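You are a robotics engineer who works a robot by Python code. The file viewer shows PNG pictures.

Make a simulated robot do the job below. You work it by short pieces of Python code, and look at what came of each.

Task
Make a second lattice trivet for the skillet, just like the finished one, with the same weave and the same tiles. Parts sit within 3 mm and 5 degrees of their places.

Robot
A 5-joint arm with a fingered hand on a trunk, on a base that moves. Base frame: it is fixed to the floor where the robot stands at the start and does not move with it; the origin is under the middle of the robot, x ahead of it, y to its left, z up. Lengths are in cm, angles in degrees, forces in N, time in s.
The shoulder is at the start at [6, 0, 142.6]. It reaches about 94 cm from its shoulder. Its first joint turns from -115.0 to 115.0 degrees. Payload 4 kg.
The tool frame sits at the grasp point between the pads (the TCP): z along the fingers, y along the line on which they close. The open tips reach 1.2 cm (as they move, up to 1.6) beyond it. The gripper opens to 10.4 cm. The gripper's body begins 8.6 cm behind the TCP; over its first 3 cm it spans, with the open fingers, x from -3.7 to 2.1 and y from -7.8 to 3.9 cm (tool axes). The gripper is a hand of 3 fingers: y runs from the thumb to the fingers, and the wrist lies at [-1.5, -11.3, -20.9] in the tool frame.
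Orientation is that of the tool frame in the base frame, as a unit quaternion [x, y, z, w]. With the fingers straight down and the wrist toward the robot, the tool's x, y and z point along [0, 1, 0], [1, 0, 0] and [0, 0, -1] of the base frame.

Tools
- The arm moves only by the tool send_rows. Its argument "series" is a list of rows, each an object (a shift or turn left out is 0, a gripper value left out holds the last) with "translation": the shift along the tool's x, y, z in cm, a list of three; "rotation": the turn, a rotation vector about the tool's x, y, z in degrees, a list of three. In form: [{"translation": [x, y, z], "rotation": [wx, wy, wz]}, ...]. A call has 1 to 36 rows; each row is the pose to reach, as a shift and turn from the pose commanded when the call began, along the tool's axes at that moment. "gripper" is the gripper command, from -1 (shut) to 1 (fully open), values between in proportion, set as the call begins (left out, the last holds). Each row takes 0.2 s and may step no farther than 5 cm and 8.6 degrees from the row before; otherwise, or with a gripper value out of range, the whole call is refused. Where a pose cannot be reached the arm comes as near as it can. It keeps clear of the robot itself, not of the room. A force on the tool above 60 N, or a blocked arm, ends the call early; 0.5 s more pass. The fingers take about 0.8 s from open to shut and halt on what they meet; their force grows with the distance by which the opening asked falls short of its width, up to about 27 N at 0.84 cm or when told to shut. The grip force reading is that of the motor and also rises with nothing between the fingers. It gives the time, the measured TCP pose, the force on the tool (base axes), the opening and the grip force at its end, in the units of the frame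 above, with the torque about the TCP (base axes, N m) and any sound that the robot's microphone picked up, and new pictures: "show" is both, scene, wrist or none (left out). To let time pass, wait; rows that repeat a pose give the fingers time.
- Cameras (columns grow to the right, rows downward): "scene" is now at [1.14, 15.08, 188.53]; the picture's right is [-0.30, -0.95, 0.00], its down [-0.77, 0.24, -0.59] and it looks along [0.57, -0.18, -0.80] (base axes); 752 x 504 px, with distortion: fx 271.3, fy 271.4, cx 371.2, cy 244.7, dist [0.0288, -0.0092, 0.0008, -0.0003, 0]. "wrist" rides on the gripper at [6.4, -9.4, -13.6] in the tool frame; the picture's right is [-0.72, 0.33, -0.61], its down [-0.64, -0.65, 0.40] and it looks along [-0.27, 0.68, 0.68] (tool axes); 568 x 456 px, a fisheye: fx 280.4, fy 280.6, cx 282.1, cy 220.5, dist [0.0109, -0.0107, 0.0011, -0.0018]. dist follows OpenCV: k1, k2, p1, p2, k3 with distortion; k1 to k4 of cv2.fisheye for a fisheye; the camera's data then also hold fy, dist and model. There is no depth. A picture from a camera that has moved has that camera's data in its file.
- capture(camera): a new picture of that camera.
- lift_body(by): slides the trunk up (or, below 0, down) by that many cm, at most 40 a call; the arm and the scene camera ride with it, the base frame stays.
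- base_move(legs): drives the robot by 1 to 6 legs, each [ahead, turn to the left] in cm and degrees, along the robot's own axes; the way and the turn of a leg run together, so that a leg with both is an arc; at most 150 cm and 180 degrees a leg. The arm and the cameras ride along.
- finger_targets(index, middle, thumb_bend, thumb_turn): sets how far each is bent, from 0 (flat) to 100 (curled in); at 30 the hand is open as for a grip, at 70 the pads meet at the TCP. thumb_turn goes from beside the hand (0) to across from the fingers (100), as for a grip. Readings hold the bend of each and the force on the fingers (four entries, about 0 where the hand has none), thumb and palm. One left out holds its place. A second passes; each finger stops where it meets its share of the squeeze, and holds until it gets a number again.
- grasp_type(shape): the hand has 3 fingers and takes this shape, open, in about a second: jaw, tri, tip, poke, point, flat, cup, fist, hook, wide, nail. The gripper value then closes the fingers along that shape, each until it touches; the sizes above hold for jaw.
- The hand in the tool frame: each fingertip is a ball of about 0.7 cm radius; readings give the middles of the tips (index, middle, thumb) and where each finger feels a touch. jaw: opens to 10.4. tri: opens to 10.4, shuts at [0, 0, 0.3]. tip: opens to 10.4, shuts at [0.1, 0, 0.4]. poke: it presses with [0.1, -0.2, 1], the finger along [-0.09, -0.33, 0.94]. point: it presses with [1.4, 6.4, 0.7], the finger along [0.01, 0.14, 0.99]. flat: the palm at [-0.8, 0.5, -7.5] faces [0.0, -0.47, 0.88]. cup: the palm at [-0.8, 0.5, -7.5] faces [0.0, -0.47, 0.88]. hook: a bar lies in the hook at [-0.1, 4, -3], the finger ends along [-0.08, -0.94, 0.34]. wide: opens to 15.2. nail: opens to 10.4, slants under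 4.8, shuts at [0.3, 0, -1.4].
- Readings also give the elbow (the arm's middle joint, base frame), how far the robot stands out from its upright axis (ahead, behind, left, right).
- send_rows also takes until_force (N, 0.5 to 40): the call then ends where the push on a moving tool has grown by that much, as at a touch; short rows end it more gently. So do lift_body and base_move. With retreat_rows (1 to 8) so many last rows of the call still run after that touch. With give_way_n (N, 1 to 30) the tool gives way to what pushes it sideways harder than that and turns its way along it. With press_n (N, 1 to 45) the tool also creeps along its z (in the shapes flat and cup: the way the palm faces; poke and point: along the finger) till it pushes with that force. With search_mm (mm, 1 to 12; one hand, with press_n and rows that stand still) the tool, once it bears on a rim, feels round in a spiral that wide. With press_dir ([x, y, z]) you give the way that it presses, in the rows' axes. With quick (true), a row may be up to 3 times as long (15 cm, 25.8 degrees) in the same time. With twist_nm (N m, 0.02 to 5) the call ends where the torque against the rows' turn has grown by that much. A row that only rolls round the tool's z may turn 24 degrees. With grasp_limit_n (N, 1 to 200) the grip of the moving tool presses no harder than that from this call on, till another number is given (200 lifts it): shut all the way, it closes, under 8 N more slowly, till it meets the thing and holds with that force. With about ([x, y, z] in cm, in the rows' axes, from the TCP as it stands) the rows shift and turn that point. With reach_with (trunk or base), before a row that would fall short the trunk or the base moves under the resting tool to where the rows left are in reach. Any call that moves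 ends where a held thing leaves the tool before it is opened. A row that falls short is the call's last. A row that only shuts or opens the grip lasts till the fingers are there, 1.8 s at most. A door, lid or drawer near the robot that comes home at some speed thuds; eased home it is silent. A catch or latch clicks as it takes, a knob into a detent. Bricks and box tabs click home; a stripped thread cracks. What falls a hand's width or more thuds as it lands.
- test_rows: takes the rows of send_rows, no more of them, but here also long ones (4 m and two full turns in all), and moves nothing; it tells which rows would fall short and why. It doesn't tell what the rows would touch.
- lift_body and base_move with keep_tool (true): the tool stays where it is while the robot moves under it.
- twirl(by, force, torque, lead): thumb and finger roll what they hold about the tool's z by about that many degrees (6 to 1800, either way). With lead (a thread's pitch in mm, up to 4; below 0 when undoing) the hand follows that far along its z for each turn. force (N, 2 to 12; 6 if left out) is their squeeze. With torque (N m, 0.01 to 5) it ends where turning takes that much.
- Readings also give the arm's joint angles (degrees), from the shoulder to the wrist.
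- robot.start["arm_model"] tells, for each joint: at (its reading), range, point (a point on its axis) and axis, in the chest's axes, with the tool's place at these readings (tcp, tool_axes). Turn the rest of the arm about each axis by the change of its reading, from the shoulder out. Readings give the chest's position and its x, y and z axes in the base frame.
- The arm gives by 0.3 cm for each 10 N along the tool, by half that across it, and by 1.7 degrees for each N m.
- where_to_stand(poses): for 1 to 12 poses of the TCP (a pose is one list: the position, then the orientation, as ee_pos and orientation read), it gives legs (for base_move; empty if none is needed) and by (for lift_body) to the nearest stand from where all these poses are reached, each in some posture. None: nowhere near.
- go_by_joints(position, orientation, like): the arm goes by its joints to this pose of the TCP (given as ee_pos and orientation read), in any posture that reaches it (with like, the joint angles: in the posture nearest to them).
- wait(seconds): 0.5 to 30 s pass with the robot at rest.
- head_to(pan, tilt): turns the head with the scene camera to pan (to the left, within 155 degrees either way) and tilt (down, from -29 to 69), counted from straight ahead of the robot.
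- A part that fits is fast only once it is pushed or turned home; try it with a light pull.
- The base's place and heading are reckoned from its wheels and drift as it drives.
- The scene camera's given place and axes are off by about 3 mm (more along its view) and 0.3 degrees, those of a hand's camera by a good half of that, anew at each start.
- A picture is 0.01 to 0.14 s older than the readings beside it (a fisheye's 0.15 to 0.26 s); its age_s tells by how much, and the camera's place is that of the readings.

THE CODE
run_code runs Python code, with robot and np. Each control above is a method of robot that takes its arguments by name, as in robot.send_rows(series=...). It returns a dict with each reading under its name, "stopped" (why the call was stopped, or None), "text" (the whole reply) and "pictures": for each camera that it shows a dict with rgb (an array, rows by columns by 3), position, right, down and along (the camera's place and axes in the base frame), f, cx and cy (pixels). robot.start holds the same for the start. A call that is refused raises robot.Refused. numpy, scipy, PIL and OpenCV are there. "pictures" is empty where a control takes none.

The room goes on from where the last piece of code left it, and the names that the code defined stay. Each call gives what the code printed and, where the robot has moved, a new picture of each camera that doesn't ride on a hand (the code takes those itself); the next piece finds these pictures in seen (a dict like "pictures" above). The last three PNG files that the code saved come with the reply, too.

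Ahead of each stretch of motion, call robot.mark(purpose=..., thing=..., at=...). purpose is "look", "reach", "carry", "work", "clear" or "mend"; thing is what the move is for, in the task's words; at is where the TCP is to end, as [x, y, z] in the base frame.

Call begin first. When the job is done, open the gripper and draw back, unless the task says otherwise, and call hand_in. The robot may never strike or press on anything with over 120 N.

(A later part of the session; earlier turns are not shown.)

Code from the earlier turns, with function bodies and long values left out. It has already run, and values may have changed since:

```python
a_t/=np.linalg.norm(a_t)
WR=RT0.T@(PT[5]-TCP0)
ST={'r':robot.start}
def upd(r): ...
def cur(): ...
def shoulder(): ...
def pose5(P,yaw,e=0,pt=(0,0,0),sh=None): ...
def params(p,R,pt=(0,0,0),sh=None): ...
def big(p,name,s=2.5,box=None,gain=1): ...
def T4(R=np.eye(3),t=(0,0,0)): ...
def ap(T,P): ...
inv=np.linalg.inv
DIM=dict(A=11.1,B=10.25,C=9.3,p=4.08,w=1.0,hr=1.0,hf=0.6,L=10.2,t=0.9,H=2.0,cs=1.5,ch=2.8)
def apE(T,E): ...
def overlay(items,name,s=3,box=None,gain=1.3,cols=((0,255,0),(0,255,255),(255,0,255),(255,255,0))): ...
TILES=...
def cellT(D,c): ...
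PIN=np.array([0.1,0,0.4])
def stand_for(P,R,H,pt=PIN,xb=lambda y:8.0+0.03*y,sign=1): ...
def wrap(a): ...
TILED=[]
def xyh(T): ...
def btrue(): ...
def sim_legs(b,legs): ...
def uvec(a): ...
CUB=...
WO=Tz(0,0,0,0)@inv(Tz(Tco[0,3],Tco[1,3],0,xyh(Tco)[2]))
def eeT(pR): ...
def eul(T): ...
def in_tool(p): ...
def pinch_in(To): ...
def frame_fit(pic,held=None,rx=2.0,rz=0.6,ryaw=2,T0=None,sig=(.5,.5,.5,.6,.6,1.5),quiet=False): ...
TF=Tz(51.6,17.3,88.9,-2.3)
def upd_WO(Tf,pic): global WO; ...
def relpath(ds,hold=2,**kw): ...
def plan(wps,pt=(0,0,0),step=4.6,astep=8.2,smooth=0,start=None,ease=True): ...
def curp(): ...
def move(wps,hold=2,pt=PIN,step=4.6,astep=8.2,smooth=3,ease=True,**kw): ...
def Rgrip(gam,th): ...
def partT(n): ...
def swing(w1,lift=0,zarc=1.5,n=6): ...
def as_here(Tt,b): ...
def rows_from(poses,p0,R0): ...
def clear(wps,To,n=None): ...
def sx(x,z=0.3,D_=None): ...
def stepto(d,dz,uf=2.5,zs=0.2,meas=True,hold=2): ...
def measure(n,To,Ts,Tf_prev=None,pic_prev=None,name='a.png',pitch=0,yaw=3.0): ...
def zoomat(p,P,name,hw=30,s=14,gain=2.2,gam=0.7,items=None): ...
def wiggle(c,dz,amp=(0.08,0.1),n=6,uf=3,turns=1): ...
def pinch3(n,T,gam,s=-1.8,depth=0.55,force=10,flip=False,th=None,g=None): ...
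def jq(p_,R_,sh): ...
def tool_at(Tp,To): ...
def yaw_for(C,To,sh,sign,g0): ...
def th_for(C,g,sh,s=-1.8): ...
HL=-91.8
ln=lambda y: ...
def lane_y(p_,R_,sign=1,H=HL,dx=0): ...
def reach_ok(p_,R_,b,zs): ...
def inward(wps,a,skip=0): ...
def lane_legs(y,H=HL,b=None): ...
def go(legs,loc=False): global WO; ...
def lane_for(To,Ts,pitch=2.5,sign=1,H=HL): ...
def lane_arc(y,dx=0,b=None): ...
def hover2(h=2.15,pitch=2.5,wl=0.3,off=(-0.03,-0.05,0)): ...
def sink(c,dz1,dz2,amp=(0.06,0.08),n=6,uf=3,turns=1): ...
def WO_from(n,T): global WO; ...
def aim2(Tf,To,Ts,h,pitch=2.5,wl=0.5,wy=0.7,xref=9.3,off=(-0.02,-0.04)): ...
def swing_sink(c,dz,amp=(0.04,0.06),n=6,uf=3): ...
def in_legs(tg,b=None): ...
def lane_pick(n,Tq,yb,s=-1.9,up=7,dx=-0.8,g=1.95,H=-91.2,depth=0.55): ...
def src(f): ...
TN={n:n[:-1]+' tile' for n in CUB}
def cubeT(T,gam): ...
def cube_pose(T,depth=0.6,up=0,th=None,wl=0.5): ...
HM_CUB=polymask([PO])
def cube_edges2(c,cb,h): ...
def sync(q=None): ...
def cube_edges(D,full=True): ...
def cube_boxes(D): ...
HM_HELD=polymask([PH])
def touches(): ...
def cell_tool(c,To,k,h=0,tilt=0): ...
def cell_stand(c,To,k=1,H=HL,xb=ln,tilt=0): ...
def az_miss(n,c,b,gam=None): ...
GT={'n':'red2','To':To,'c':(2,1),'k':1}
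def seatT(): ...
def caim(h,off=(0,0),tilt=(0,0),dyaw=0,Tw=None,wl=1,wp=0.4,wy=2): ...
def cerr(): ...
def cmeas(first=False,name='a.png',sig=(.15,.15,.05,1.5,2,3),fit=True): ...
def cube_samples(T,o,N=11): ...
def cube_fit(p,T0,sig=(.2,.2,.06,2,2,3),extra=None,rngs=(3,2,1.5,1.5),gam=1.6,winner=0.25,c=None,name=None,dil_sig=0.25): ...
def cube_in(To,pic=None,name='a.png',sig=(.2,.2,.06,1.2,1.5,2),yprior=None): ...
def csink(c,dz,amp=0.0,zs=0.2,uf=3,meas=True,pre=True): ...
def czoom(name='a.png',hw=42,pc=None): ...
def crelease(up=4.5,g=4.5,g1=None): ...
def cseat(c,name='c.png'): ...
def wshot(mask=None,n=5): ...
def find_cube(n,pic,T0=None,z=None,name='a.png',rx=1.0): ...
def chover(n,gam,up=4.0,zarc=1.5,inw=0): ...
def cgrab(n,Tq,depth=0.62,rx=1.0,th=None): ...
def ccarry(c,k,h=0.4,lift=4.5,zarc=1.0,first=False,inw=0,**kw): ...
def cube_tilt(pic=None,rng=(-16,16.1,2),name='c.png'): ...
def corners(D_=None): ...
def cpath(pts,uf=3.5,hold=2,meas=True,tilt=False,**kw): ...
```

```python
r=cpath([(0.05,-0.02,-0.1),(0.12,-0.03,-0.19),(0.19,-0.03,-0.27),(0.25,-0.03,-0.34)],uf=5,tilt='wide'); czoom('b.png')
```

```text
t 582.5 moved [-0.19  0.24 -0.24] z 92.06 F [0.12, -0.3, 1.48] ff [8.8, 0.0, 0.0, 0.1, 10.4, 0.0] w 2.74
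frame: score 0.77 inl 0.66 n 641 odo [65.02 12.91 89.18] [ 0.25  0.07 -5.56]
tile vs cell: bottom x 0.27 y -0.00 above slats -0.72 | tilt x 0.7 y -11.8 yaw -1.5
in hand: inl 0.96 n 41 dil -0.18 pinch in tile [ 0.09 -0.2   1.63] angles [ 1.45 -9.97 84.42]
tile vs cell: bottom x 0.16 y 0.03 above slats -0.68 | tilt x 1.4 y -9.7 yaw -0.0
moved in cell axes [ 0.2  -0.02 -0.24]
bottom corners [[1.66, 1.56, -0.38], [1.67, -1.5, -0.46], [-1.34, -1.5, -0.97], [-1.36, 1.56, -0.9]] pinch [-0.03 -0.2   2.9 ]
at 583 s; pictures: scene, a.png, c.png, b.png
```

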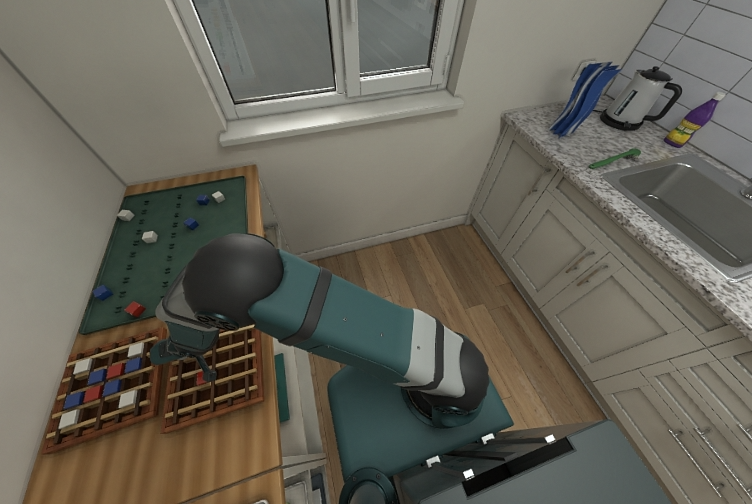

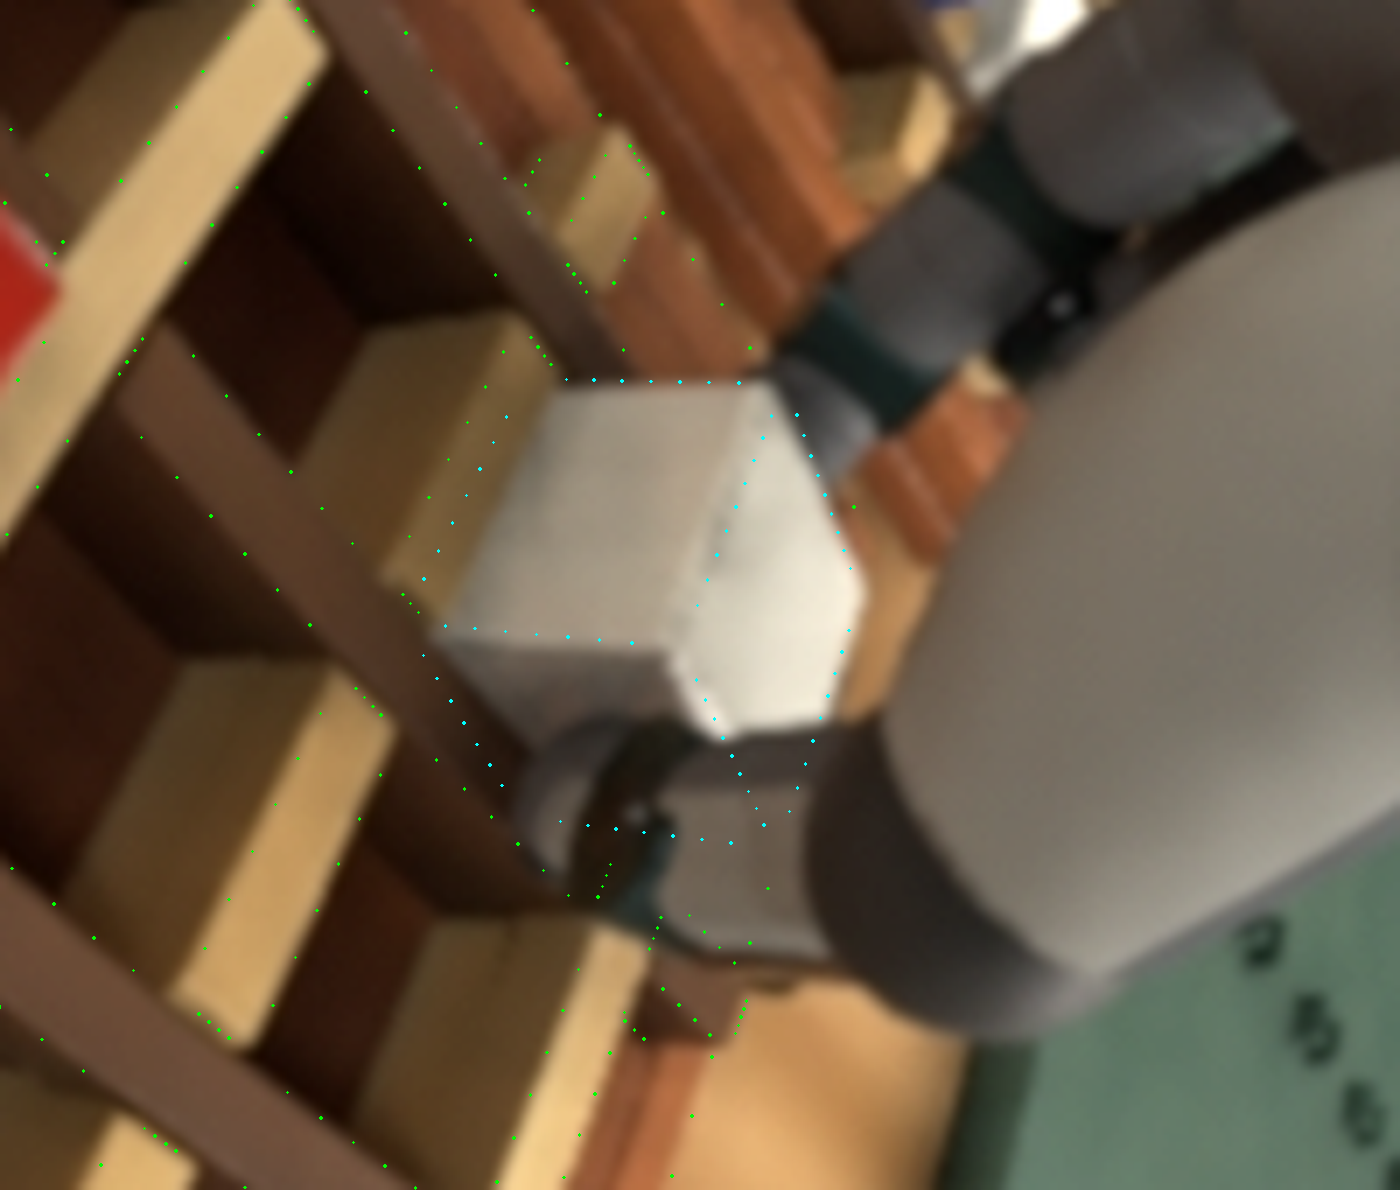

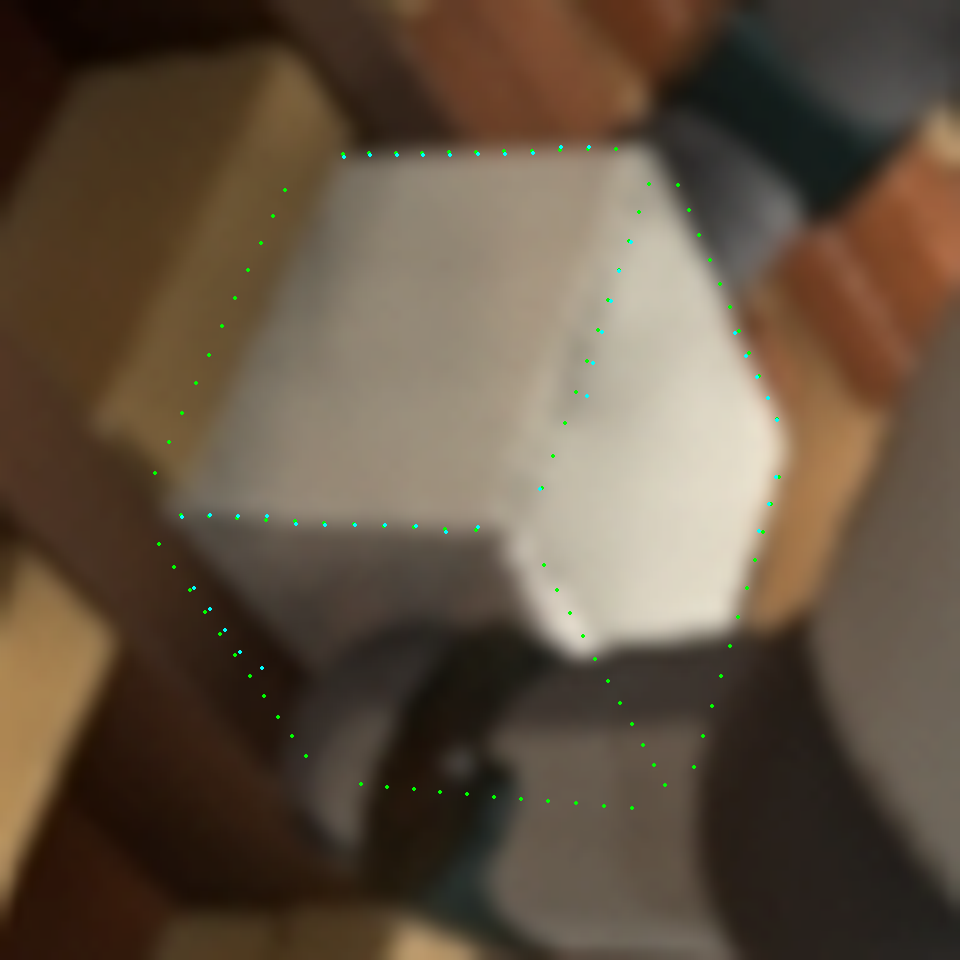

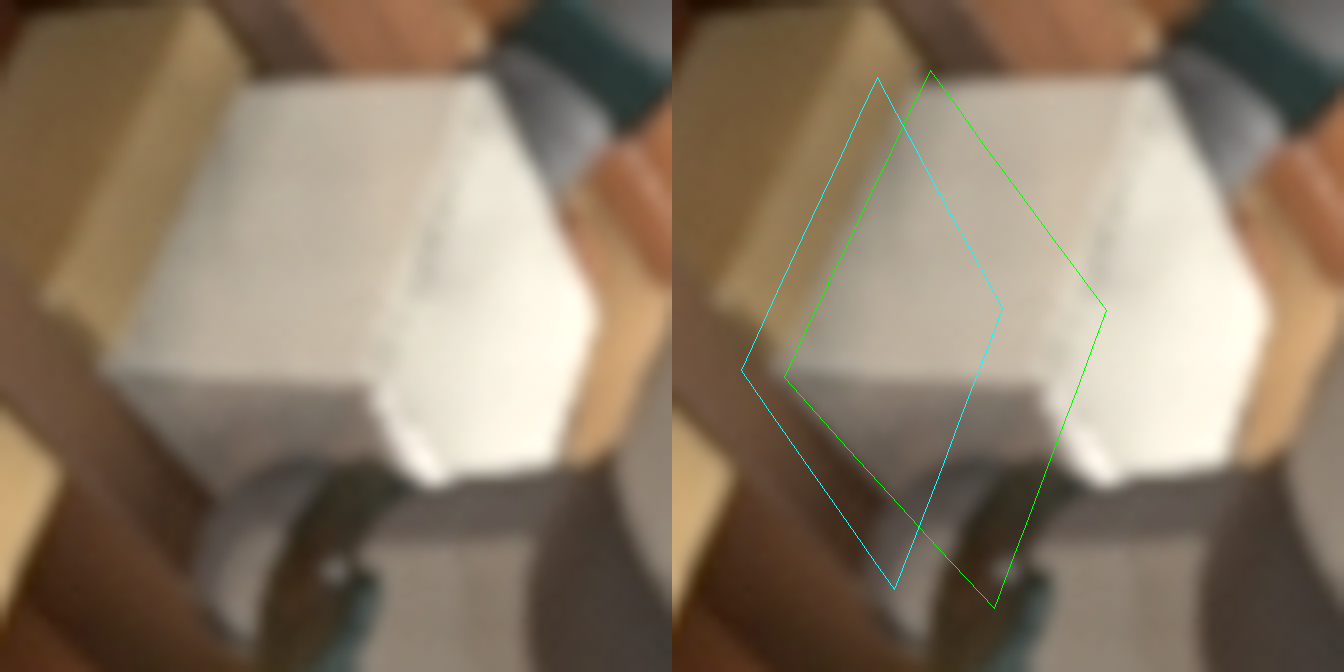

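```python
r=cpath([(0.1,0,0.04),(0.2,0,0.05)],uf=4,hold=1,meas=False)
GT['pic']['ee']=GT['pic']['ee']
pic=crelease()
```

```text
t 583.3 moved [0.   0.16 0.01] z 92.05 F [0.0, -2.8, 1.5] ff [8.4, 0.1, 0.0, 0.0, 9.4, 0.0] w 2.74
base true [  3.69  47.29 -91.74] frame z 89.18
t 584.8 None w 4.34 gf 0.0 ff [0.0, 0.0, 0.0, 0.0, 0.0, 0.0] tips [[-0.03, 3.05, 0.32], [-0.94, -0.38, -4.69], [0.07, -2.99, 0.29]] F [-0.02, -0.68, 0.36]
t 586.0 rows 4 at [70.73  6.43 96.61] err [ 0.11 -0.01  0.06] yaw 0.13 e -0.03 F [-0.4, -0.9, -0.4] ff [0.1, 0.1, 0.0, 0.0, 0.0, 0.1] w 4.34
frame: score 0.80 inl 0.74 n 825 odo [65.06 12.95 89.39] [ 0.43  0.12 -5.43]
base true [  3.71  47.37 -91.87] frame z 89.39
tile (3, 3) offset [0.02 0.03 0.12] angles [-0.94  0.15  0.01] score 0.94 inl 0.90 n 21
at 586 s; pictures: scene, c.png
```

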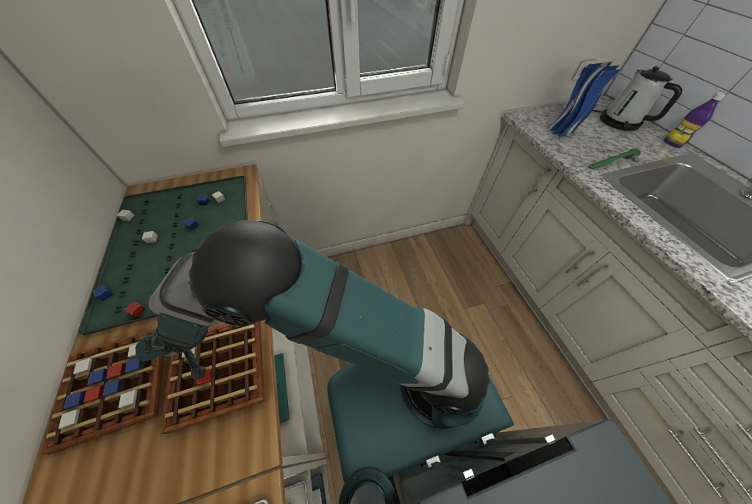

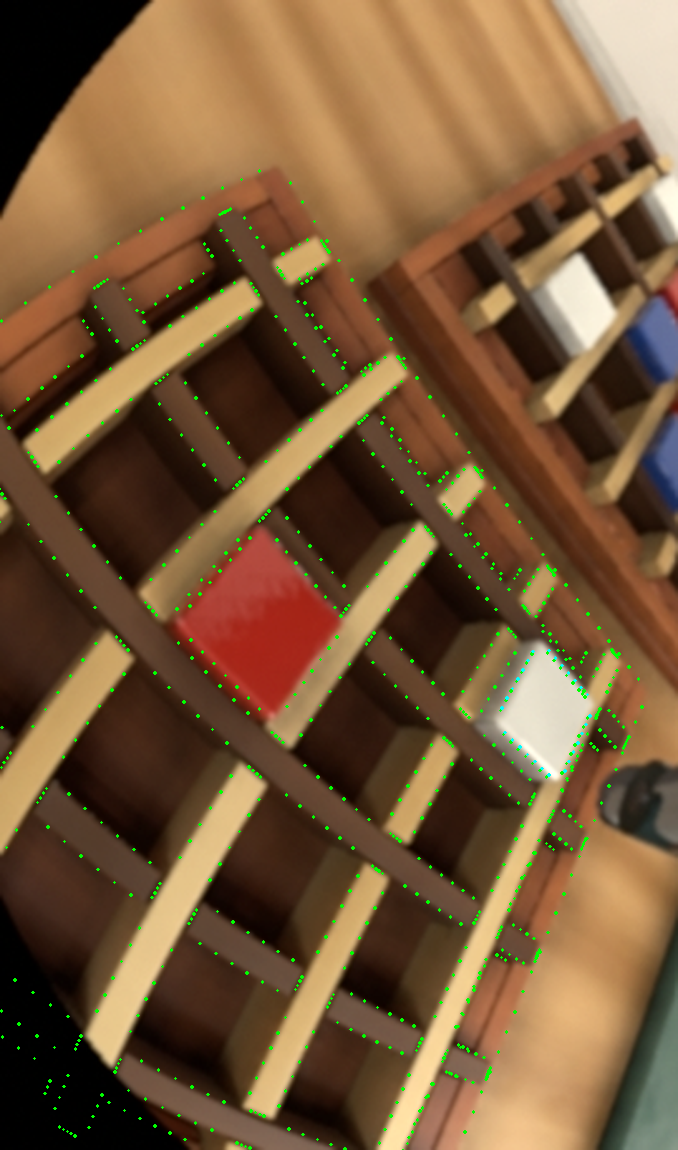

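```python
import itertools,functools
from scipy.optimize import brentq
ZS=shoulder()[2]
def shl(y,dx=-0.6): return np.r_[np.array([ln(y)+dx,y])+6*uvec(HL)[:2],ZS]
def mis(P,g,th,sh):
    R=Rgrip(g,th); a=R@a_t; d=P+R@(WR-PIN)-sh; return wrap(np.degrees(np.arctan2(a[1],a[0])-np.arctan2(d[1],d[0]))),np.linalg.norm(d),np.degrees(np.arctan2(d[1],d[0]))
def th_at(P,g,sh,lim=50):
    a,b=mis(P,g,-lim,sh)[0],mis(P,g,lim,sh)[0]
    if not(-100<a<0<b<100): return None
    th=brentq(lambda t:mis(P,g,t,sh)[0],-lim,lim); return (th,)+mis(P,g,th,sh)[1:]
YS=np.arange(-34.7,70,2.0)
PK={};PL={}
for n,v in CUB.items():
    for i,y in enumerate(YS):
        for k in (-1,0,1):
            o=th_at(np.r_[v[:2],90.4],v[2]+90*k,shl(y))
            if o and -30<=o[0]<=35 and 30<o[1]<66.5 and o[2]<18: PK[n,i]=(v[2]+90*k,)+o
    print(n,np.round(v,1),[(int(YS[i]),int(PK[n,i][1])) for i in range(len(YS)) if (n,i) in PK][::3])
free=[c for c in TILES if c not in TILED]
for c in free:
    for i,y in enumerate(YS):
        o=th_at(ap(TF@cellT(DIM,c),[0,0,4]),-2.3,shl(y))
        if o and -33<=o[0]<=38 and 30<o[1]<66.5 and o[2]<18.5: PL[c,i]=o
    print(c,TILES[c],[(int(YS[i]),int(PL[c,i][0])) for i in range(len(YS)) if (c,i) in PL][::3])
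```

```text
red1 [ 73.9  -7.7 -42.7] [(-22, -25), (7, 33), (13, 27), (19, 23), (25, 18), (31, 15)]
blue1 [ 48.6 -22.6   0.1] [(-34, 16), (-28, 11), (-22, 6), (-16, 0), (-10, -4), (-4, -10), (1, -15), (7, -21), (13, -27), (47, 33)]
blue2 [ 83.9 -17.   29.6] []
white2 [ 73.2 -36.3  -4.9] [(-34, 7), (-28, 4), (-22, 0), (-16, -3), (-10, -6), (-4, -10), (1, -13)]
blue3 [ 59.8 -38.2  41.8] [(-20, 34), (-14, 27), (-8, 22), (-2, 18), (3, 14), (9, 10), (15, 7), (21, 5)]
blue4 [ 56.  -50.1 -21.3] [(-34, 9), (-28, 5), (-22, 0), (-16, -2), (-10, -6), (-4, -10), (1, -13), (7, -16), (13, -20)]
white3 [ 50.3 -49.9  31.2] [(-20, 29), (-14, 23), (-8, 19), (-2, 15), (3, 12), (9, 9), (15, 7)]
white4 [ 82.9 -50.7 -30.6] []
(0, 0) white [(13, 18), (19, 12), (25, 6), (31, 0), (37, -5), (43, -11), (49, -17), (55, -23), (61, -29)]
(0, 3) white [(1, 18), (7, 12), (13, 6), (19, 0), (25, -5), (31, -11), (37, -17), (43, -23), (49, -29)]
(3, 0) white [(7, 20), (13, 15), (19, 10), (25, 5), (31, 1), (37, -3), (43, -8), (49, -13), (55, -17), (61, -22), (67, -28)]
(3, 1) blue [(3, 20), (9, 15), (15, 10), (21, 5), (27, 0), (33, -3), (39, -8), (45, -13), (51, -17), (57, -22), (63, -28)]
(2, 2) blue [(1, 19), (7, 14), (13, 9), (19, 4), (25, 0), (31, -5), (37, -10), (43, -16), (49, -21), (55, -26), (61, -32)]
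(1, 1) blue [(7, 19), (13, 13), (19, 7), (25, 2), (31, -2), (37, -8), (43, -13), (49, -19), (55, -25), (61, -31)]
(1, 2) red [(3, 19), (9, 13), (15, 7), (21, 2), (27, -2), (33, -8), (39, -13), (45, -19), (51, -25), (57, -31)]
(0, 2) blue [(5, 18), (11, 12), (17, 6), (23, 0), (29, -5), (35, -11), (41, -17), (47, -23), (53, -29)]
at 586 s; pictures: none, as the robot has not moved
```

```python
i0=int(np.argmin(abs(YS-47.3)))
def mv(i,j): return 0 if i==j else 3+abs(YS[i]-YS[j])/14
lanec=[n for n in CUB if any((n,i) in PK for i in range(len(YS)))]
OPT={}
for n in lanec:
    for c in free:
        if TILES[c]!=n[:-1]: continue
        L=[]
        for i in range(len(YS)):
            if (n,i) not in PK: continue
            for j in range(len(YS)):
                if (c,j) not in PL: continue
                t=PL[c,j][0]-PK[n,i][1]
                if abs(t)<=7.2: L.append((i,j,mv(i,j)+0.5*abs(abs(t)-5.2)+0.03*max(0,abs(PK[n,i][1])-20)+0.3*max(0,PK[n,i][2]-65)+0.3*max(0,33-PL[c,j][1])+0.5*max(0,-28-YS[i]),t))
        OPT[n,c]=L
NY=len(YS); MV=np.array([[mv(i,j) for j in range(NY)] for i in range(NY)])
states={(frozenset(),frozenset(TILED)):{i0:(0,[])}}
for step in range(len(lanec)):
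    new={}
    for (dn,dc),tab in states.items():
        ks=list(tab); cs=np.array([tab[k][0] for k in ks]); M=cs[:,None]+MV[ks]; bi=M.argmin(0); bc=M.min(0)
        for (n,c),L in OPT.items():
            if n in dn or c in dc: continue
            nb=1.5*(((c[0]-1,c[1]) in dc) or ((c[0]+1,c[1]) in dc)); d=new.setdefault((dn|{n},dc|{c}),{})
            for i,j,cost,t in L:
                v=bc[i]+cost+nb
                if j not in d or v<d[j][0]: d[j]=(v,tab[ks[bi[i]]][1]+[(n,int(round(YS[i])),int(PK[n,i][1]),c,int(round(YS[j])),round(t,1))])
    states={k:v for k,v in new.items() if v}
res=[]
for k,tab in states.items():
    v,pth=min((tab[j][0]+abs(YS[j]+20)/14,tab[j][1]) for j in tab); res.append((round(v,1),pth,[c for c in free if c not in k[1]]))
for x in sorted(res,key=lambda x:x[0])[:6]: print(x)
```

```text
(np.float64(40.2), [('blue3', 13, 8, (1, 1), 13, 4.7), ('blue4', 13, -20, (0, 2), 39, 5.0), ('blue1', -17, 0, (2, 2), 17, 5.1), ('white3', 17, 6, (3, 0), 17, 5.5), ('red1', 17, 24, (1, 2), 3, -5.4), ('white2', 3, -15, (0, 3), 29, 5.8)], [(0, 0), (3, 1)])
(np.float64(40.3), [('blue4', 13, -20, (0, 2), 39, 5.0), ('blue1', -17, 0, (2, 2), 17, 5.1), ('white3', 17, 6, (3, 0), 17, 5.5), ('red1', 17, 24, (1, 2), 3, -5.4), ('blue3', 3, 14, (3, 1), 3, 5.9), ('white2', 3, -15, (0, 3), 29, 5.8)], [(0, 0), (1, 1)])
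(np.float64(40.7), [('blue1', -27, 9, (2, 2), 5, 6.4), ('blue3', 5, 13, (3, 1), 5, 5.4), ('blue4', 5, -15, (0, 2), 33, 6.7), ('red1', 33, 14, (1, 2), 3, 4.9), ('white3', 3, 12, (0, 3), 3, 4.2), ('white2', 3, -15, (0, 0), 41, 5.9)], [(3, 0), (1, 1)])
(np.float64(41.9), [('blue3', 13, 8, (1, 1), 13, 4.7), ('blue4', 13, -20, (0, 2), 39, 5.0), ('blue1', -17, 0, (2, 2), 17, 5.1), ('white3', 17, 6, (3, 0), 17, 5.5), ('red1', 17, 24, (1, 2), 3, -5.4), ('white2', 3, -15, (0, 0), 41, 5.9)], [(0, 3), (3, 1)])
(np.float64(42.0), [('blue4', 13, -20, (0, 2), 39, 5.0), ('blue1', -17, 0, (2, 2), 17, 5.1), ('white3', 17, 6, (3, 0), 17, 5.5), ('red1', 17, 24, (1, 2), 3, -5.4), ('blue3', 3, 14, (3, 1), 3, 5.9), ('white2', 3, -15, (0, 0), 41, 5.9)], [(0, 3), (1, 1)])
(np.float64(42.2), [('blue1', -25, 7, (3, 1), 11, 5.6), ('blue3', 11, 9, (1, 1), 11, 5.5), ('blue4', 11, -19, (0, 2), 37, 5.9), ('white3', 17, 6, (3, 0), 17, 5.5), ('red1', 17, 24, (1, 2), 3, -5.4), ('white2', 3, -15, (0, 3), 29, 5.8)], [(0, 0), (2, 2)])
at 586 s; pictures: none, as the robot has not moved
```

```python
def lane_to(y,Tt,purpose,thing,at,dx=-0.6,lift=0,zarc=1.0,inw=0,**kw):
    b=np.array([ln(y)+dx,y,HL]); legs=lane_arc(y,dx); b=sim_legs(btrue(),legs); Th=as_here(Tt,b); w=params(Th[:3,3],Th[:3,:3],PIN)[:3]
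    wps=swing(w,lift=lift,zarc=zarc,n=5); wps=inward(wps,inw,skip=1 if lift else 0) if inw else wps
    robot.mark(purpose=purpose,thing=thing,at=list(ap(inv(WO),at)))
    move(wps,hold=0,**kw); go(legs,loc=True); sync()
def lane_cube(n,y,k=0,up=6.5,dx=-0.6):
    v=CUB[n]; g=v[2]+90*k; P=np.r_[v[:2],90.4]; th,d,az=th_at(P,g,shl(y,dx)); print('theta %.1f dist %.1f az %.1f'%(th,d,az)); R=Rgrip(g,th)
    lane_to(y,T4(R,P+[0,0,up]-R@PIN),'reach',TN[n],P,dx=dx); return cubeT(partT(n),g+xyh(inv(WO))[2])
for n,y,k in (('red1',33,0),('white2',3,0),('red1',29,0),('white2',1,0)):
    v=CUB[n]; g=v[2]+90*k; P=np.r_[v[:2],90.4]; th,d,az=th_at(P,g,shl(y)); R=Rgrip(g,th); print(n,y,round(th,1),round(d,1),reach_ok(P-R@PIN,R,[ln(y)-.6,y,HL],ZS),reach_ok(P+[0,0,4]-R@PIN,R,[ln(y)-.6,y,HL],ZS))
Tq=lane_cube('blue1',-25)
```

```text
red1 33 14.4 66.1 ([[0.0, 15.0]], -10.0) ([[0.0, 15.0]], 0.0)
white2 3 -14.9 66.1 ([[0.0, 15.0]], -10.0) ([[0.0, 15.0]], 0.0)
red1 29 16.7 64.3 ([[0.0, 15.0]], -10.0) ([[0.0, 15.0]], 0.0)
white2 1 -13.7 65.5 ([[0.0, 15.0]], -10.0) ([[0.0, 15.0]], 0.0)
theta 8.2 dist 36.5 az 7.1
arc [72.4   0.28] [  1.52 -25.   -91.59]
t 589.3 rows 12 at [66.18 45.16 96.78] err [ 0.15  0.01 -0.12] yaw -0.12 e 0.11 F [-0.2, 1.0, 0.2] ff [0.1, 0.1, 0.0, 0.0, 0.0, 0.1] w 4.34
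legs [[72.4, 0.3]] stopped None plan [  1.52 -25.   -91.59] odo [  2.55 -25.56 -90.97]
loc score 0.39 inl 0.83 base true [  2.27 -26.22 -90.31]
at 593 s; pictures: scene
```

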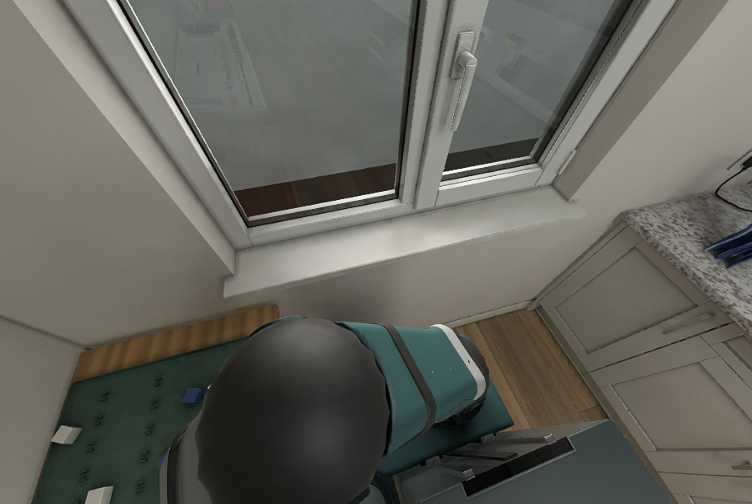

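```python
def can(Tt,b):
    Th=as_here(Tt,b); w=params(Th[:3,3],Th[:3,:3],PIN)[:3]; ps=plan(swing(w,zarc=3,n=4),PIN,4.6,8.2,3); sub=[ps[int(round(i))] for i in np.linspace(0,len(ps)-1,min(20,len(ps)))]
    return robot.test_rows(series=rows_from(sub,*curp()))['text'][:200]
for n,y,k in (('red1',33,0),('white2',3,0),('white2',5,0)):
    v=CUB[n]; g=v[2]+90*k; P=np.r_[v[:2],90.4]; th,d,az=th_at(P,g,shl(y)); R=Rgrip(g,th); print(n,y,round(d,1),can(T4(R,P-R@PIN),[ln(y)-.6,y,HL]))
pic=wshot(HM_CUB); Tq=find_cube('blue1',pic,Tq,rx=1.8); big(pic,'b.png',s=2,gain=1.3)
```

```text
red1 33 66.1 every row is in reach
fingertips at the last pose, as now bent (base frame): [[84.4, -73.2, 90.4], [80.4, -72.0, 95.0], [80.4, -68.7, 90.4]]
white2 3 66.1 every row is in reach
fingertips at the last pose, as now bent (base frame): [[85.7, -70.1, 90.5], [82.2, -69.0, 95.5], [79.8, -69.0, 90.3]]
white2 5 66.8 every row is in reach
fingertips at the last pose, as now bent (base frame): [[85.6, -72.1, 90.5], [82.0, -70.9, 95.5], [79.6, -71.0, 90.3]]
blue1 score 0.61 inl 0.81 n 52 [ 60.03 -26.58  88.32] [ 0.01 -0.   85.14] moved [ 0.06  0.2  -0.04]
  on the mat: [ 60.04 -26.61  88.34] yaw 84.7 inl 0.95 n 73 true [ 48.42 -22.6   88.45]
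at 593 s; pictures: scene, a.png, b.png
```

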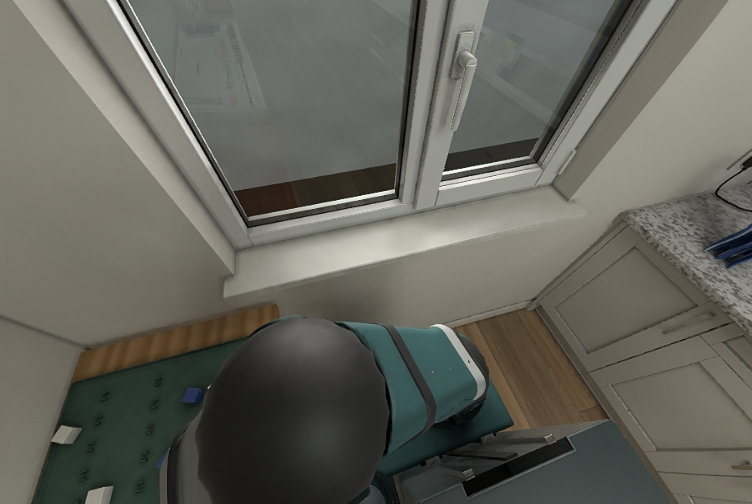

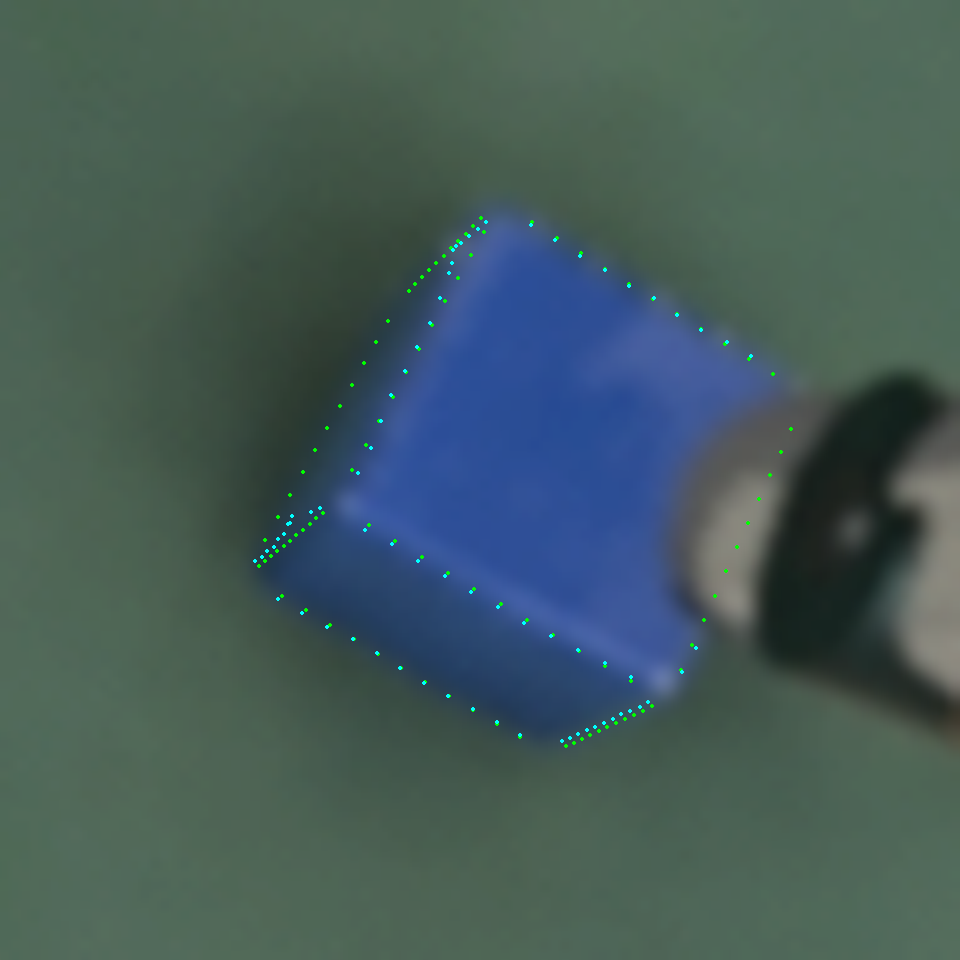

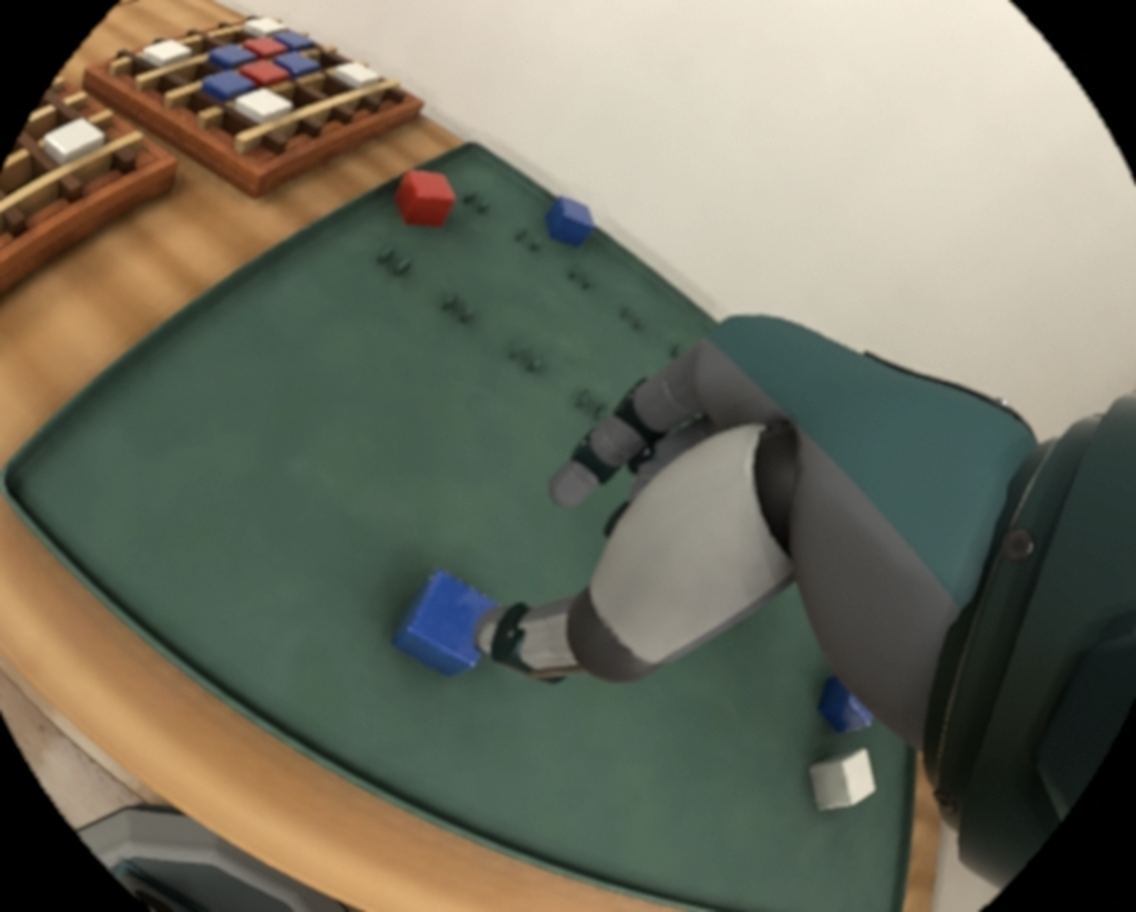

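```python
def note_y():
    r=ST['r']; key=r['t']
    if key in GT.setdefault('ys',{}): return
    tp=np.array(r['fingertips'],float); v=[(tp[0,1]+tp[2,1])/2+0.06]; tc=touches()
    if tc is not None and tc[0].shape==(3,) and tc[1].shape==(3,) and abs(tc[0][1]-tc[1][1]-3.07)<0.3: v.append((tc[0][1]+tc[1][1])/2)
    GT['ys'][key]=np.mean(v)
def cube_in(To,pic=None,name='a.png',sig=(.2,.2,.12,1.2,1.5,2),yprior=None):
    pic=wshot(HM_HELD) if pic is None else pic; p=in_tool(pic); note_y(); ys=list(GT['ys'].values())[-4:]; yc=np.array([0,np.mean(ys),0.34]); z0=pinch_in(To)[2]
    T,info=cube_fit(p,To,gam=1.4,name=name,sig=(sig[0],.3,.3)+tuple(sig[3:]),extra=lambda T:np.array([ap(inv(T),yc)[1]/0.035,(pinch_in(T)[2]-z0)/max(sig[2],0.1)]))
    print('in hand: inl %.2f n %d dil %.2f'%(info['inl'],info['n'],info['dil']),'pinch in tile',pinch_in(T),'angles',eul(eeT(cur())@T),'ys',np.round(ys,2))
    return T,pic,[(p,apE(T,cube_edges(DIM)),[(T,cube_boxes(DIM))])]
def cgrab(n,Tq,depth=0.55,rx=1.0,th=None,force=16,found=False):
    if not found: pic=wshot(HM_CUB); Tq=find_cube(n,pic,Tq,rx=rx,name='a.png')
    w=cube_pose(Tq,depth=depth,th=th); P=params(*cur(),PIN)[0]
    if np.linalg.norm((w[0]-P)[:2])>2.5: raise Exception('far off')
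    robot.mark(purpose='reach',thing=TN[n],at=list(w[0]))
    pre=[(np.r_[w[0][:2],w[0][2]+1.8],w[1],w[2])] if np.linalg.norm((w[0]-P)[:2])>0.35 else []
    r=move(pre+[w],hold=1,step=1.0,until_force=3,smooth=0.8)
    if r['stopped']: raise Exception('touched on the way down')
    pic=wshot(HM_CUB); To,info=cube_fit(in_tool(pic),inv(eeT(pose5(*w,PIN)))@Tq,sig=(.15,.15,.12,.3,.3,1),gam=1.4,c=np.array([0,0,1.3]),dil_sig=0.12); c=pinch_in(To); print('straddle',c,'inl %.2f'%info['inl'])
    if np.abs(c[:2]).max()>0.5 or abs(c[2]-DIM['ch']+depth)>0.35: raise Exception('off')
    dz=DIM['ch']-depth-c[2]; d=To[:3,:3]@np.array([0,0,dz if dz<-0.1 else 0])
    r=upd(robot.send_rows(series=[{'translation':[float(v) for v in d],'rotation':[0,0,0]}]*3,gripper=-1,grasp_limit_n=force)); print('grip',r['grip_width'],r['finger forces'],r['touch'])
    GT.clear(); To,_,_=cube_in(T4(t=-d)@To,name='b.png',sig=(.15,.2,.1,.5,.5,1.5)); GT.update(n=n,To=To,To0=To); return To
To=cgrab('blue1',Tq,found=True)
def th_in(To): return np.degrees(np.arctan2(To[0,2],-To[2,2]))
def best_y(c,To,tilt,k=1,dx=-0.6):
    p_,R_=cell_tool(c,To,k,tilt=tilt); y=stand_for(p_+R_@PIN,R_,HL,xb=lambda y:ln(y)+dx)[0][1]; print(c,'tilt',tilt,'y %.1f'%y,np.round(jq(p_,R_,shl(y,dx)))); return y
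for c in [(2,2),(1,1),(0,2),(3,1)]:
    for t in (-6,6): best_y(c,To,t)
```

```text
theta 10.8 (free 10.8) err [-0. -0.  0.] wrist dist 35.4 [ 60.04 -26.61  90.44]
t 597.4 rows 10 at [ 60.09 -26.82  90.42] err [ 0.05 -0.21 -0.03] yaw -0.22 e -0.01 F [0.3, 0.1, -0.7] ff [0.0, 0.0, 0.0, 0.1, 0.0, 0.1] w 4.34
straddle [ 0.02 -0.08  2.07] inl 0.86
grip 2.48 [15.6, 0.0, 0.1, 0.1, 15.6, 0.1] [[-0.06, 1.53, 0.37], None, [0.05, -1.47, 0.25]]
in hand: inl 0.87 n 56 dil 0.28 pinch in tile [-0.05  0.01  2.01] angles [-0.07  0.08 85.31] ys [0.02]
(2, 2) tilt -6 y 5.0 [ 41. 121. -20.  14.  26.  40.]
(2, 2) tilt 6 y 19.4 [ 39. 124. -19.  -0.   8.  38.]
(1, 1) tilt -6 y 10.1 [ 36. 129. -25.  14.  26.  36.]
(1, 1) tilt 6 y 23.6 [ 35. 132. -23.  -0.   8.  34.]
(0, 2) tilt -6 y 7.3 [ 32. 137. -30.  14.  26.  32.]
(0, 2) tilt 6 y 19.7 [ 31. 139. -28.  -0.   8.  30.]
(3, 1) tilt -6 y 7.8 [ 45. 113. -15.  14.  26.  44.]
(3, 1) tilt 6 y 23.3 [ 43. 116. -14.  -0.   8.  43.]
at 599 s; pictures: scene, b.png
```

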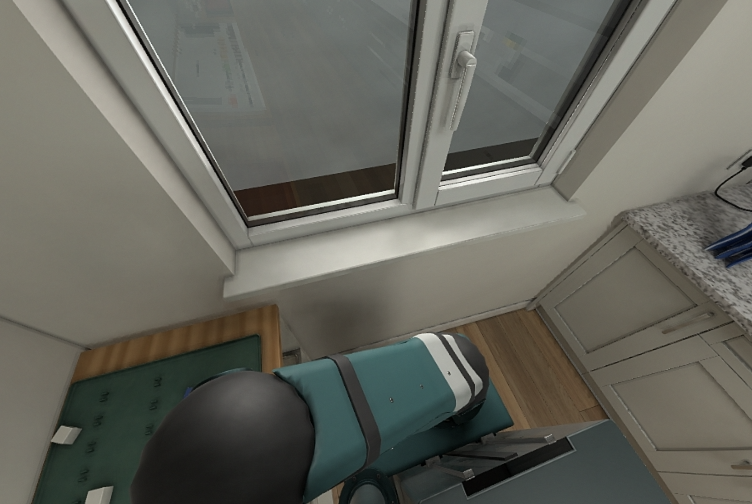

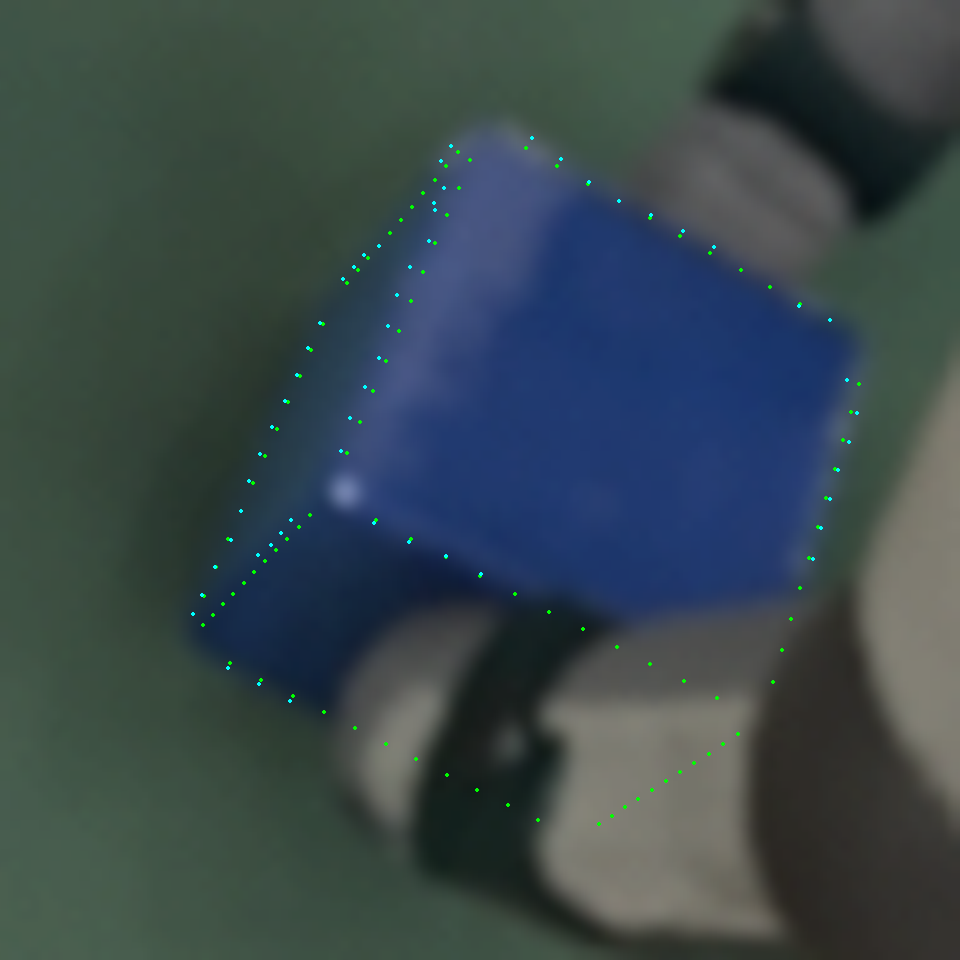

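```python
def cmeas(first=False,name='a.png',sig=(.15,.15,.1,1.5,2,3),fit=True,rx=1.4):
    pic=wshot(HM_HELD,n=6)
    if fit: To,_,m=cube_in(GT['To'],pic,name=None,sig=sig); GT['To']=To
    else: To=GT['To']; m=[(in_tool(pic),apE(To,cube_edges(DIM)),[(To,cube_boxes(DIM))])]
    held=(To,[((-1.7,-1.7,-.1),(1.7,1.7,2.8))])
    if first: Tf,mf=frame_fit(pic,held,rx=rx,rz=0.6,ryaw=2)
    else: Tf,mf=frame_fit(pic,held,rx=0.4,rz=0.3,ryaw=0,T0=inv(eeT(cur()))@GT['Tw'])
    GT['Tf']=Tf; GT['Tw']=eeT(cur())@Tf; GT['pic']=pic
    if name: overlay(mf+m,name,s=6,box=(150,170,370,380),gain=1.5)
    return cerr()
def lane_cell(c,y,tilt,k=1,h=3.5,dx=-0.6,**kw):
    GT.update(c=c,k=k); p_,R_=cell_tool(c,GT['To'],k,h=h,tilt=tilt)
    lane_to(y,T4(R_,p_),'carry',TN[GT['n']],ap(TF@cellT(DIM,c),[0,0,3]),dx=dx,lift=4.5,zarc=0.5,**kw)
    cmeas(first=True,rx=2.0); upd_WO(GT['Tf'],GT['pic'])
lane_cell((2,2),5.0,-6)
```

```text
arc [-31.21  -0.03] [  2.45   5.   -90.34]
would fall short: row 5, 6 (row 5: the arm would meet the robot's body; short by 0.8 cm and 1.0 degrees; the last pose is in reach with the trunk moved by 10.0 cm; with reach_with the robot looks for a place from which the rows are in reach)
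fingertips at the last pose, as now bent (base frame): [[67.0, -21.0, 96.8], [64.1, -23.2, 102.2], [63.1, -20.4, 96.8]]
Traceback (most recent call last):
  File "code226", line 13, in lane_cell
    lane_to(y,T4(R_,p_),'carry',TN[GT['n']],ap(TF@cellT(DIM,c),[0,0,3]),dx=dx,lift=4.5,zarc=0.5,**kw)
    ~~~~~~~^^^^^^^^^^^^^^^^^^^^^^^^^^^^^^^^^^^^^^^^^^^^^^^^^^^^^^^^^^^^^^^^^^^^^^^^^^^^^^^^^^^^^^^^^^
  File "code223", line 5, in lane_to
    move(wps,hold=0,**kw); go(legs,loc=True); sync()
    ~~~~^^^^^^^^^^^^^^^^^
  File "code40", line 46, in move
    ps=plan(wps,pt,step,astep,smooth,ease=ease); r=run(ps+[ps[-1]]*hold,**kw); P,yaw,e,az,d=params(*cur(),pt)
                                                   ~~~^^^^^^^^^^^^^^^^^^^^^^^
  File "code86", line 10, in run
    if not t.startswith('every row'): print(t); raise Exception('not in reach')
                                                ^^^^^^^^^^^^^^^^^^^^^^^^^^^^^^^
Exception: not in reach
at 599 s; pictures: scene
```

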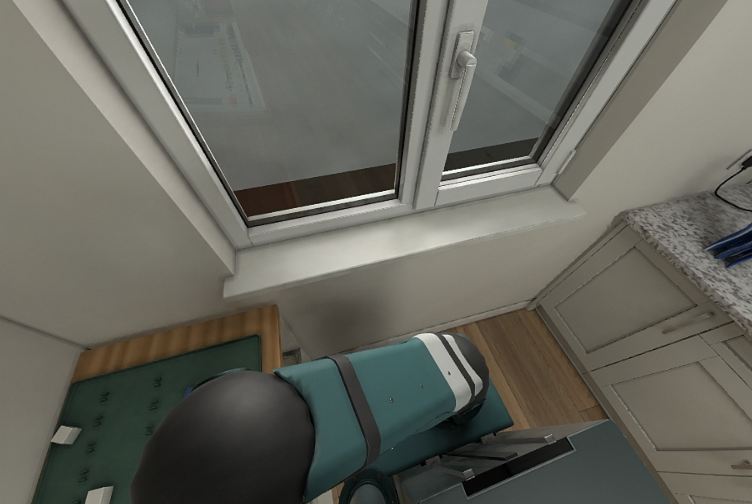

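```python
def ok_pose(Tt,b,dz=0):
    Th=as_here(Tt,b); Th[2,3]-=dz; w=params(Th[:3,3],Th[:3,:3],PIN)[:3]; ps=plan(swing(w,zarc=0,n=3),PIN,4.6,8.2,3); sub=[ps[int(round(i))] for i in np.linspace(0,len(ps)-1,min(8,len(ps)))]
    t=robot.test_rows(series=rows_from(sub,*curp()))['text']
    if t.startswith('every row'): return True
    import re; m=re.match(r'would fall short: row ([\d, ]+)',t); return len(sub) not in [int(x) for x in m.group(1).replace(',',' ').split()]
def cell_pose_at(c,y,h,H=HL,dx=-0.6):
    sh=np.r_[np.array([ln(y)+dx,y])+6*uvec(H)[:2],ZS]; P=ap(TF@cellT(DIM,c),[0,0,DIM['H']+2.1+h]); th,d,az=th_at(P,-2.3,sh); R=Rgrip(-2.3,th); return T4(R,P-R@PIN),np.array([ln(y)+dx,y,H]),th,az
for c in [(2,2),(3,1),(1,2),(0,3)]:
    for dz in (0,5,10):
        out=[]
        for y in (-1,1,3,5,7,9,11,13):
            Tt,b,th,az=cell_pose_at(c,y,3.0); Tl=cell_pose_at(c,y,0.5)[0]; out.append('%d:%d(%d)%s%s'%(y,az-HL,th,'+' if ok_pose(Tt,b,dz) else '-','+' if ok_pose(Tl,b,dz) else '-'))
        print(c,dz,' '.join(out))
```

```text
(2, 2) 0 -1:111(21)-- 1:109(19)-- 3:107(18)-- 5:106(16)-- 7:104(14)-- 9:102(12)++ 11:100(11)++ 13:98(9)++
(2, 2) 5 -1:111(21)-- 1:109(19)-- 3:107(18)-- 5:106(16)-- 7:104(14)-+ 9:102(12)++ 11:100(11)++ 13:98(9)++
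(2, 2) 10 -1:111(21)-+ 1:109(19)-+ 3:107(18)-+ 5:106(16)++ 7:104(14)++ 9:102(12)++ 11:100(11)++ 13:98(9)++
(3, 1) 0 -1:113(23)-- 1:111(22)-- 3:110(20)-- 5:108(18)-- 7:106(17)-- 9:104(15)-- 11:103(13)++ 13:101(12)++
(3, 1) 5 -1:113(23)-- 1:111(22)-- 3:110(20)-- 5:108(18)-- 7:106(17)-+ 9:104(15)-+ 11:103(13)++ 13:101(12)++
(3, 1) 10 -1:113(23)-- 1:111(22)-+ 3:110(20)++ 5:108(18)++ 7:106(17)++ 9:104(15)++ 11:103(13)++ 13:101(12)++
(1, 2) 0 -1:113(23)-- 1:111(21)-- 3:109(19)-- 5:107(17)-- 7:105(15)-- 9:103(13)++ 11:100(11)++ 13:98(10)++
(1, 2) 5 -1:113(23)-- 1:111(21)-- 3:109(19)-- 5:107(17)-- 7:105(15)-- 9:103(13)++ 11:100(11)++ 13:98(10)++
(1, 2) 10 -1:113(23)-- 1:111(21)-- 3:109(19)-+ 5:107(17)-+ 7:105(15)++ 9:103(13)++ 11:100(11)++ 13:98(10)++
(0, 3) 0 -1:110(20)-- 1:108(18)-- 3:106(16)-- 5:104(14)-- 7:101(12)++ 9:99(10)++ 11:97(8)++ 13:94(6)++
(0, 3) 5 -1:110(20)-- 1:108(18)-- 3:106(16)-- 5:104(14)-- 7:101(12)++ 9:99(10)++ 11:97(8)++ 13:94(6)++
(0, 3) 10 -1:110(20)-- 1:108(18)-- 3:106(16)-+ 5:104(14)++ 7:101(12)++ 9:99(10)++ 11:97(8)++ 13:94(6)++
at 599 s; pictures: scene
```

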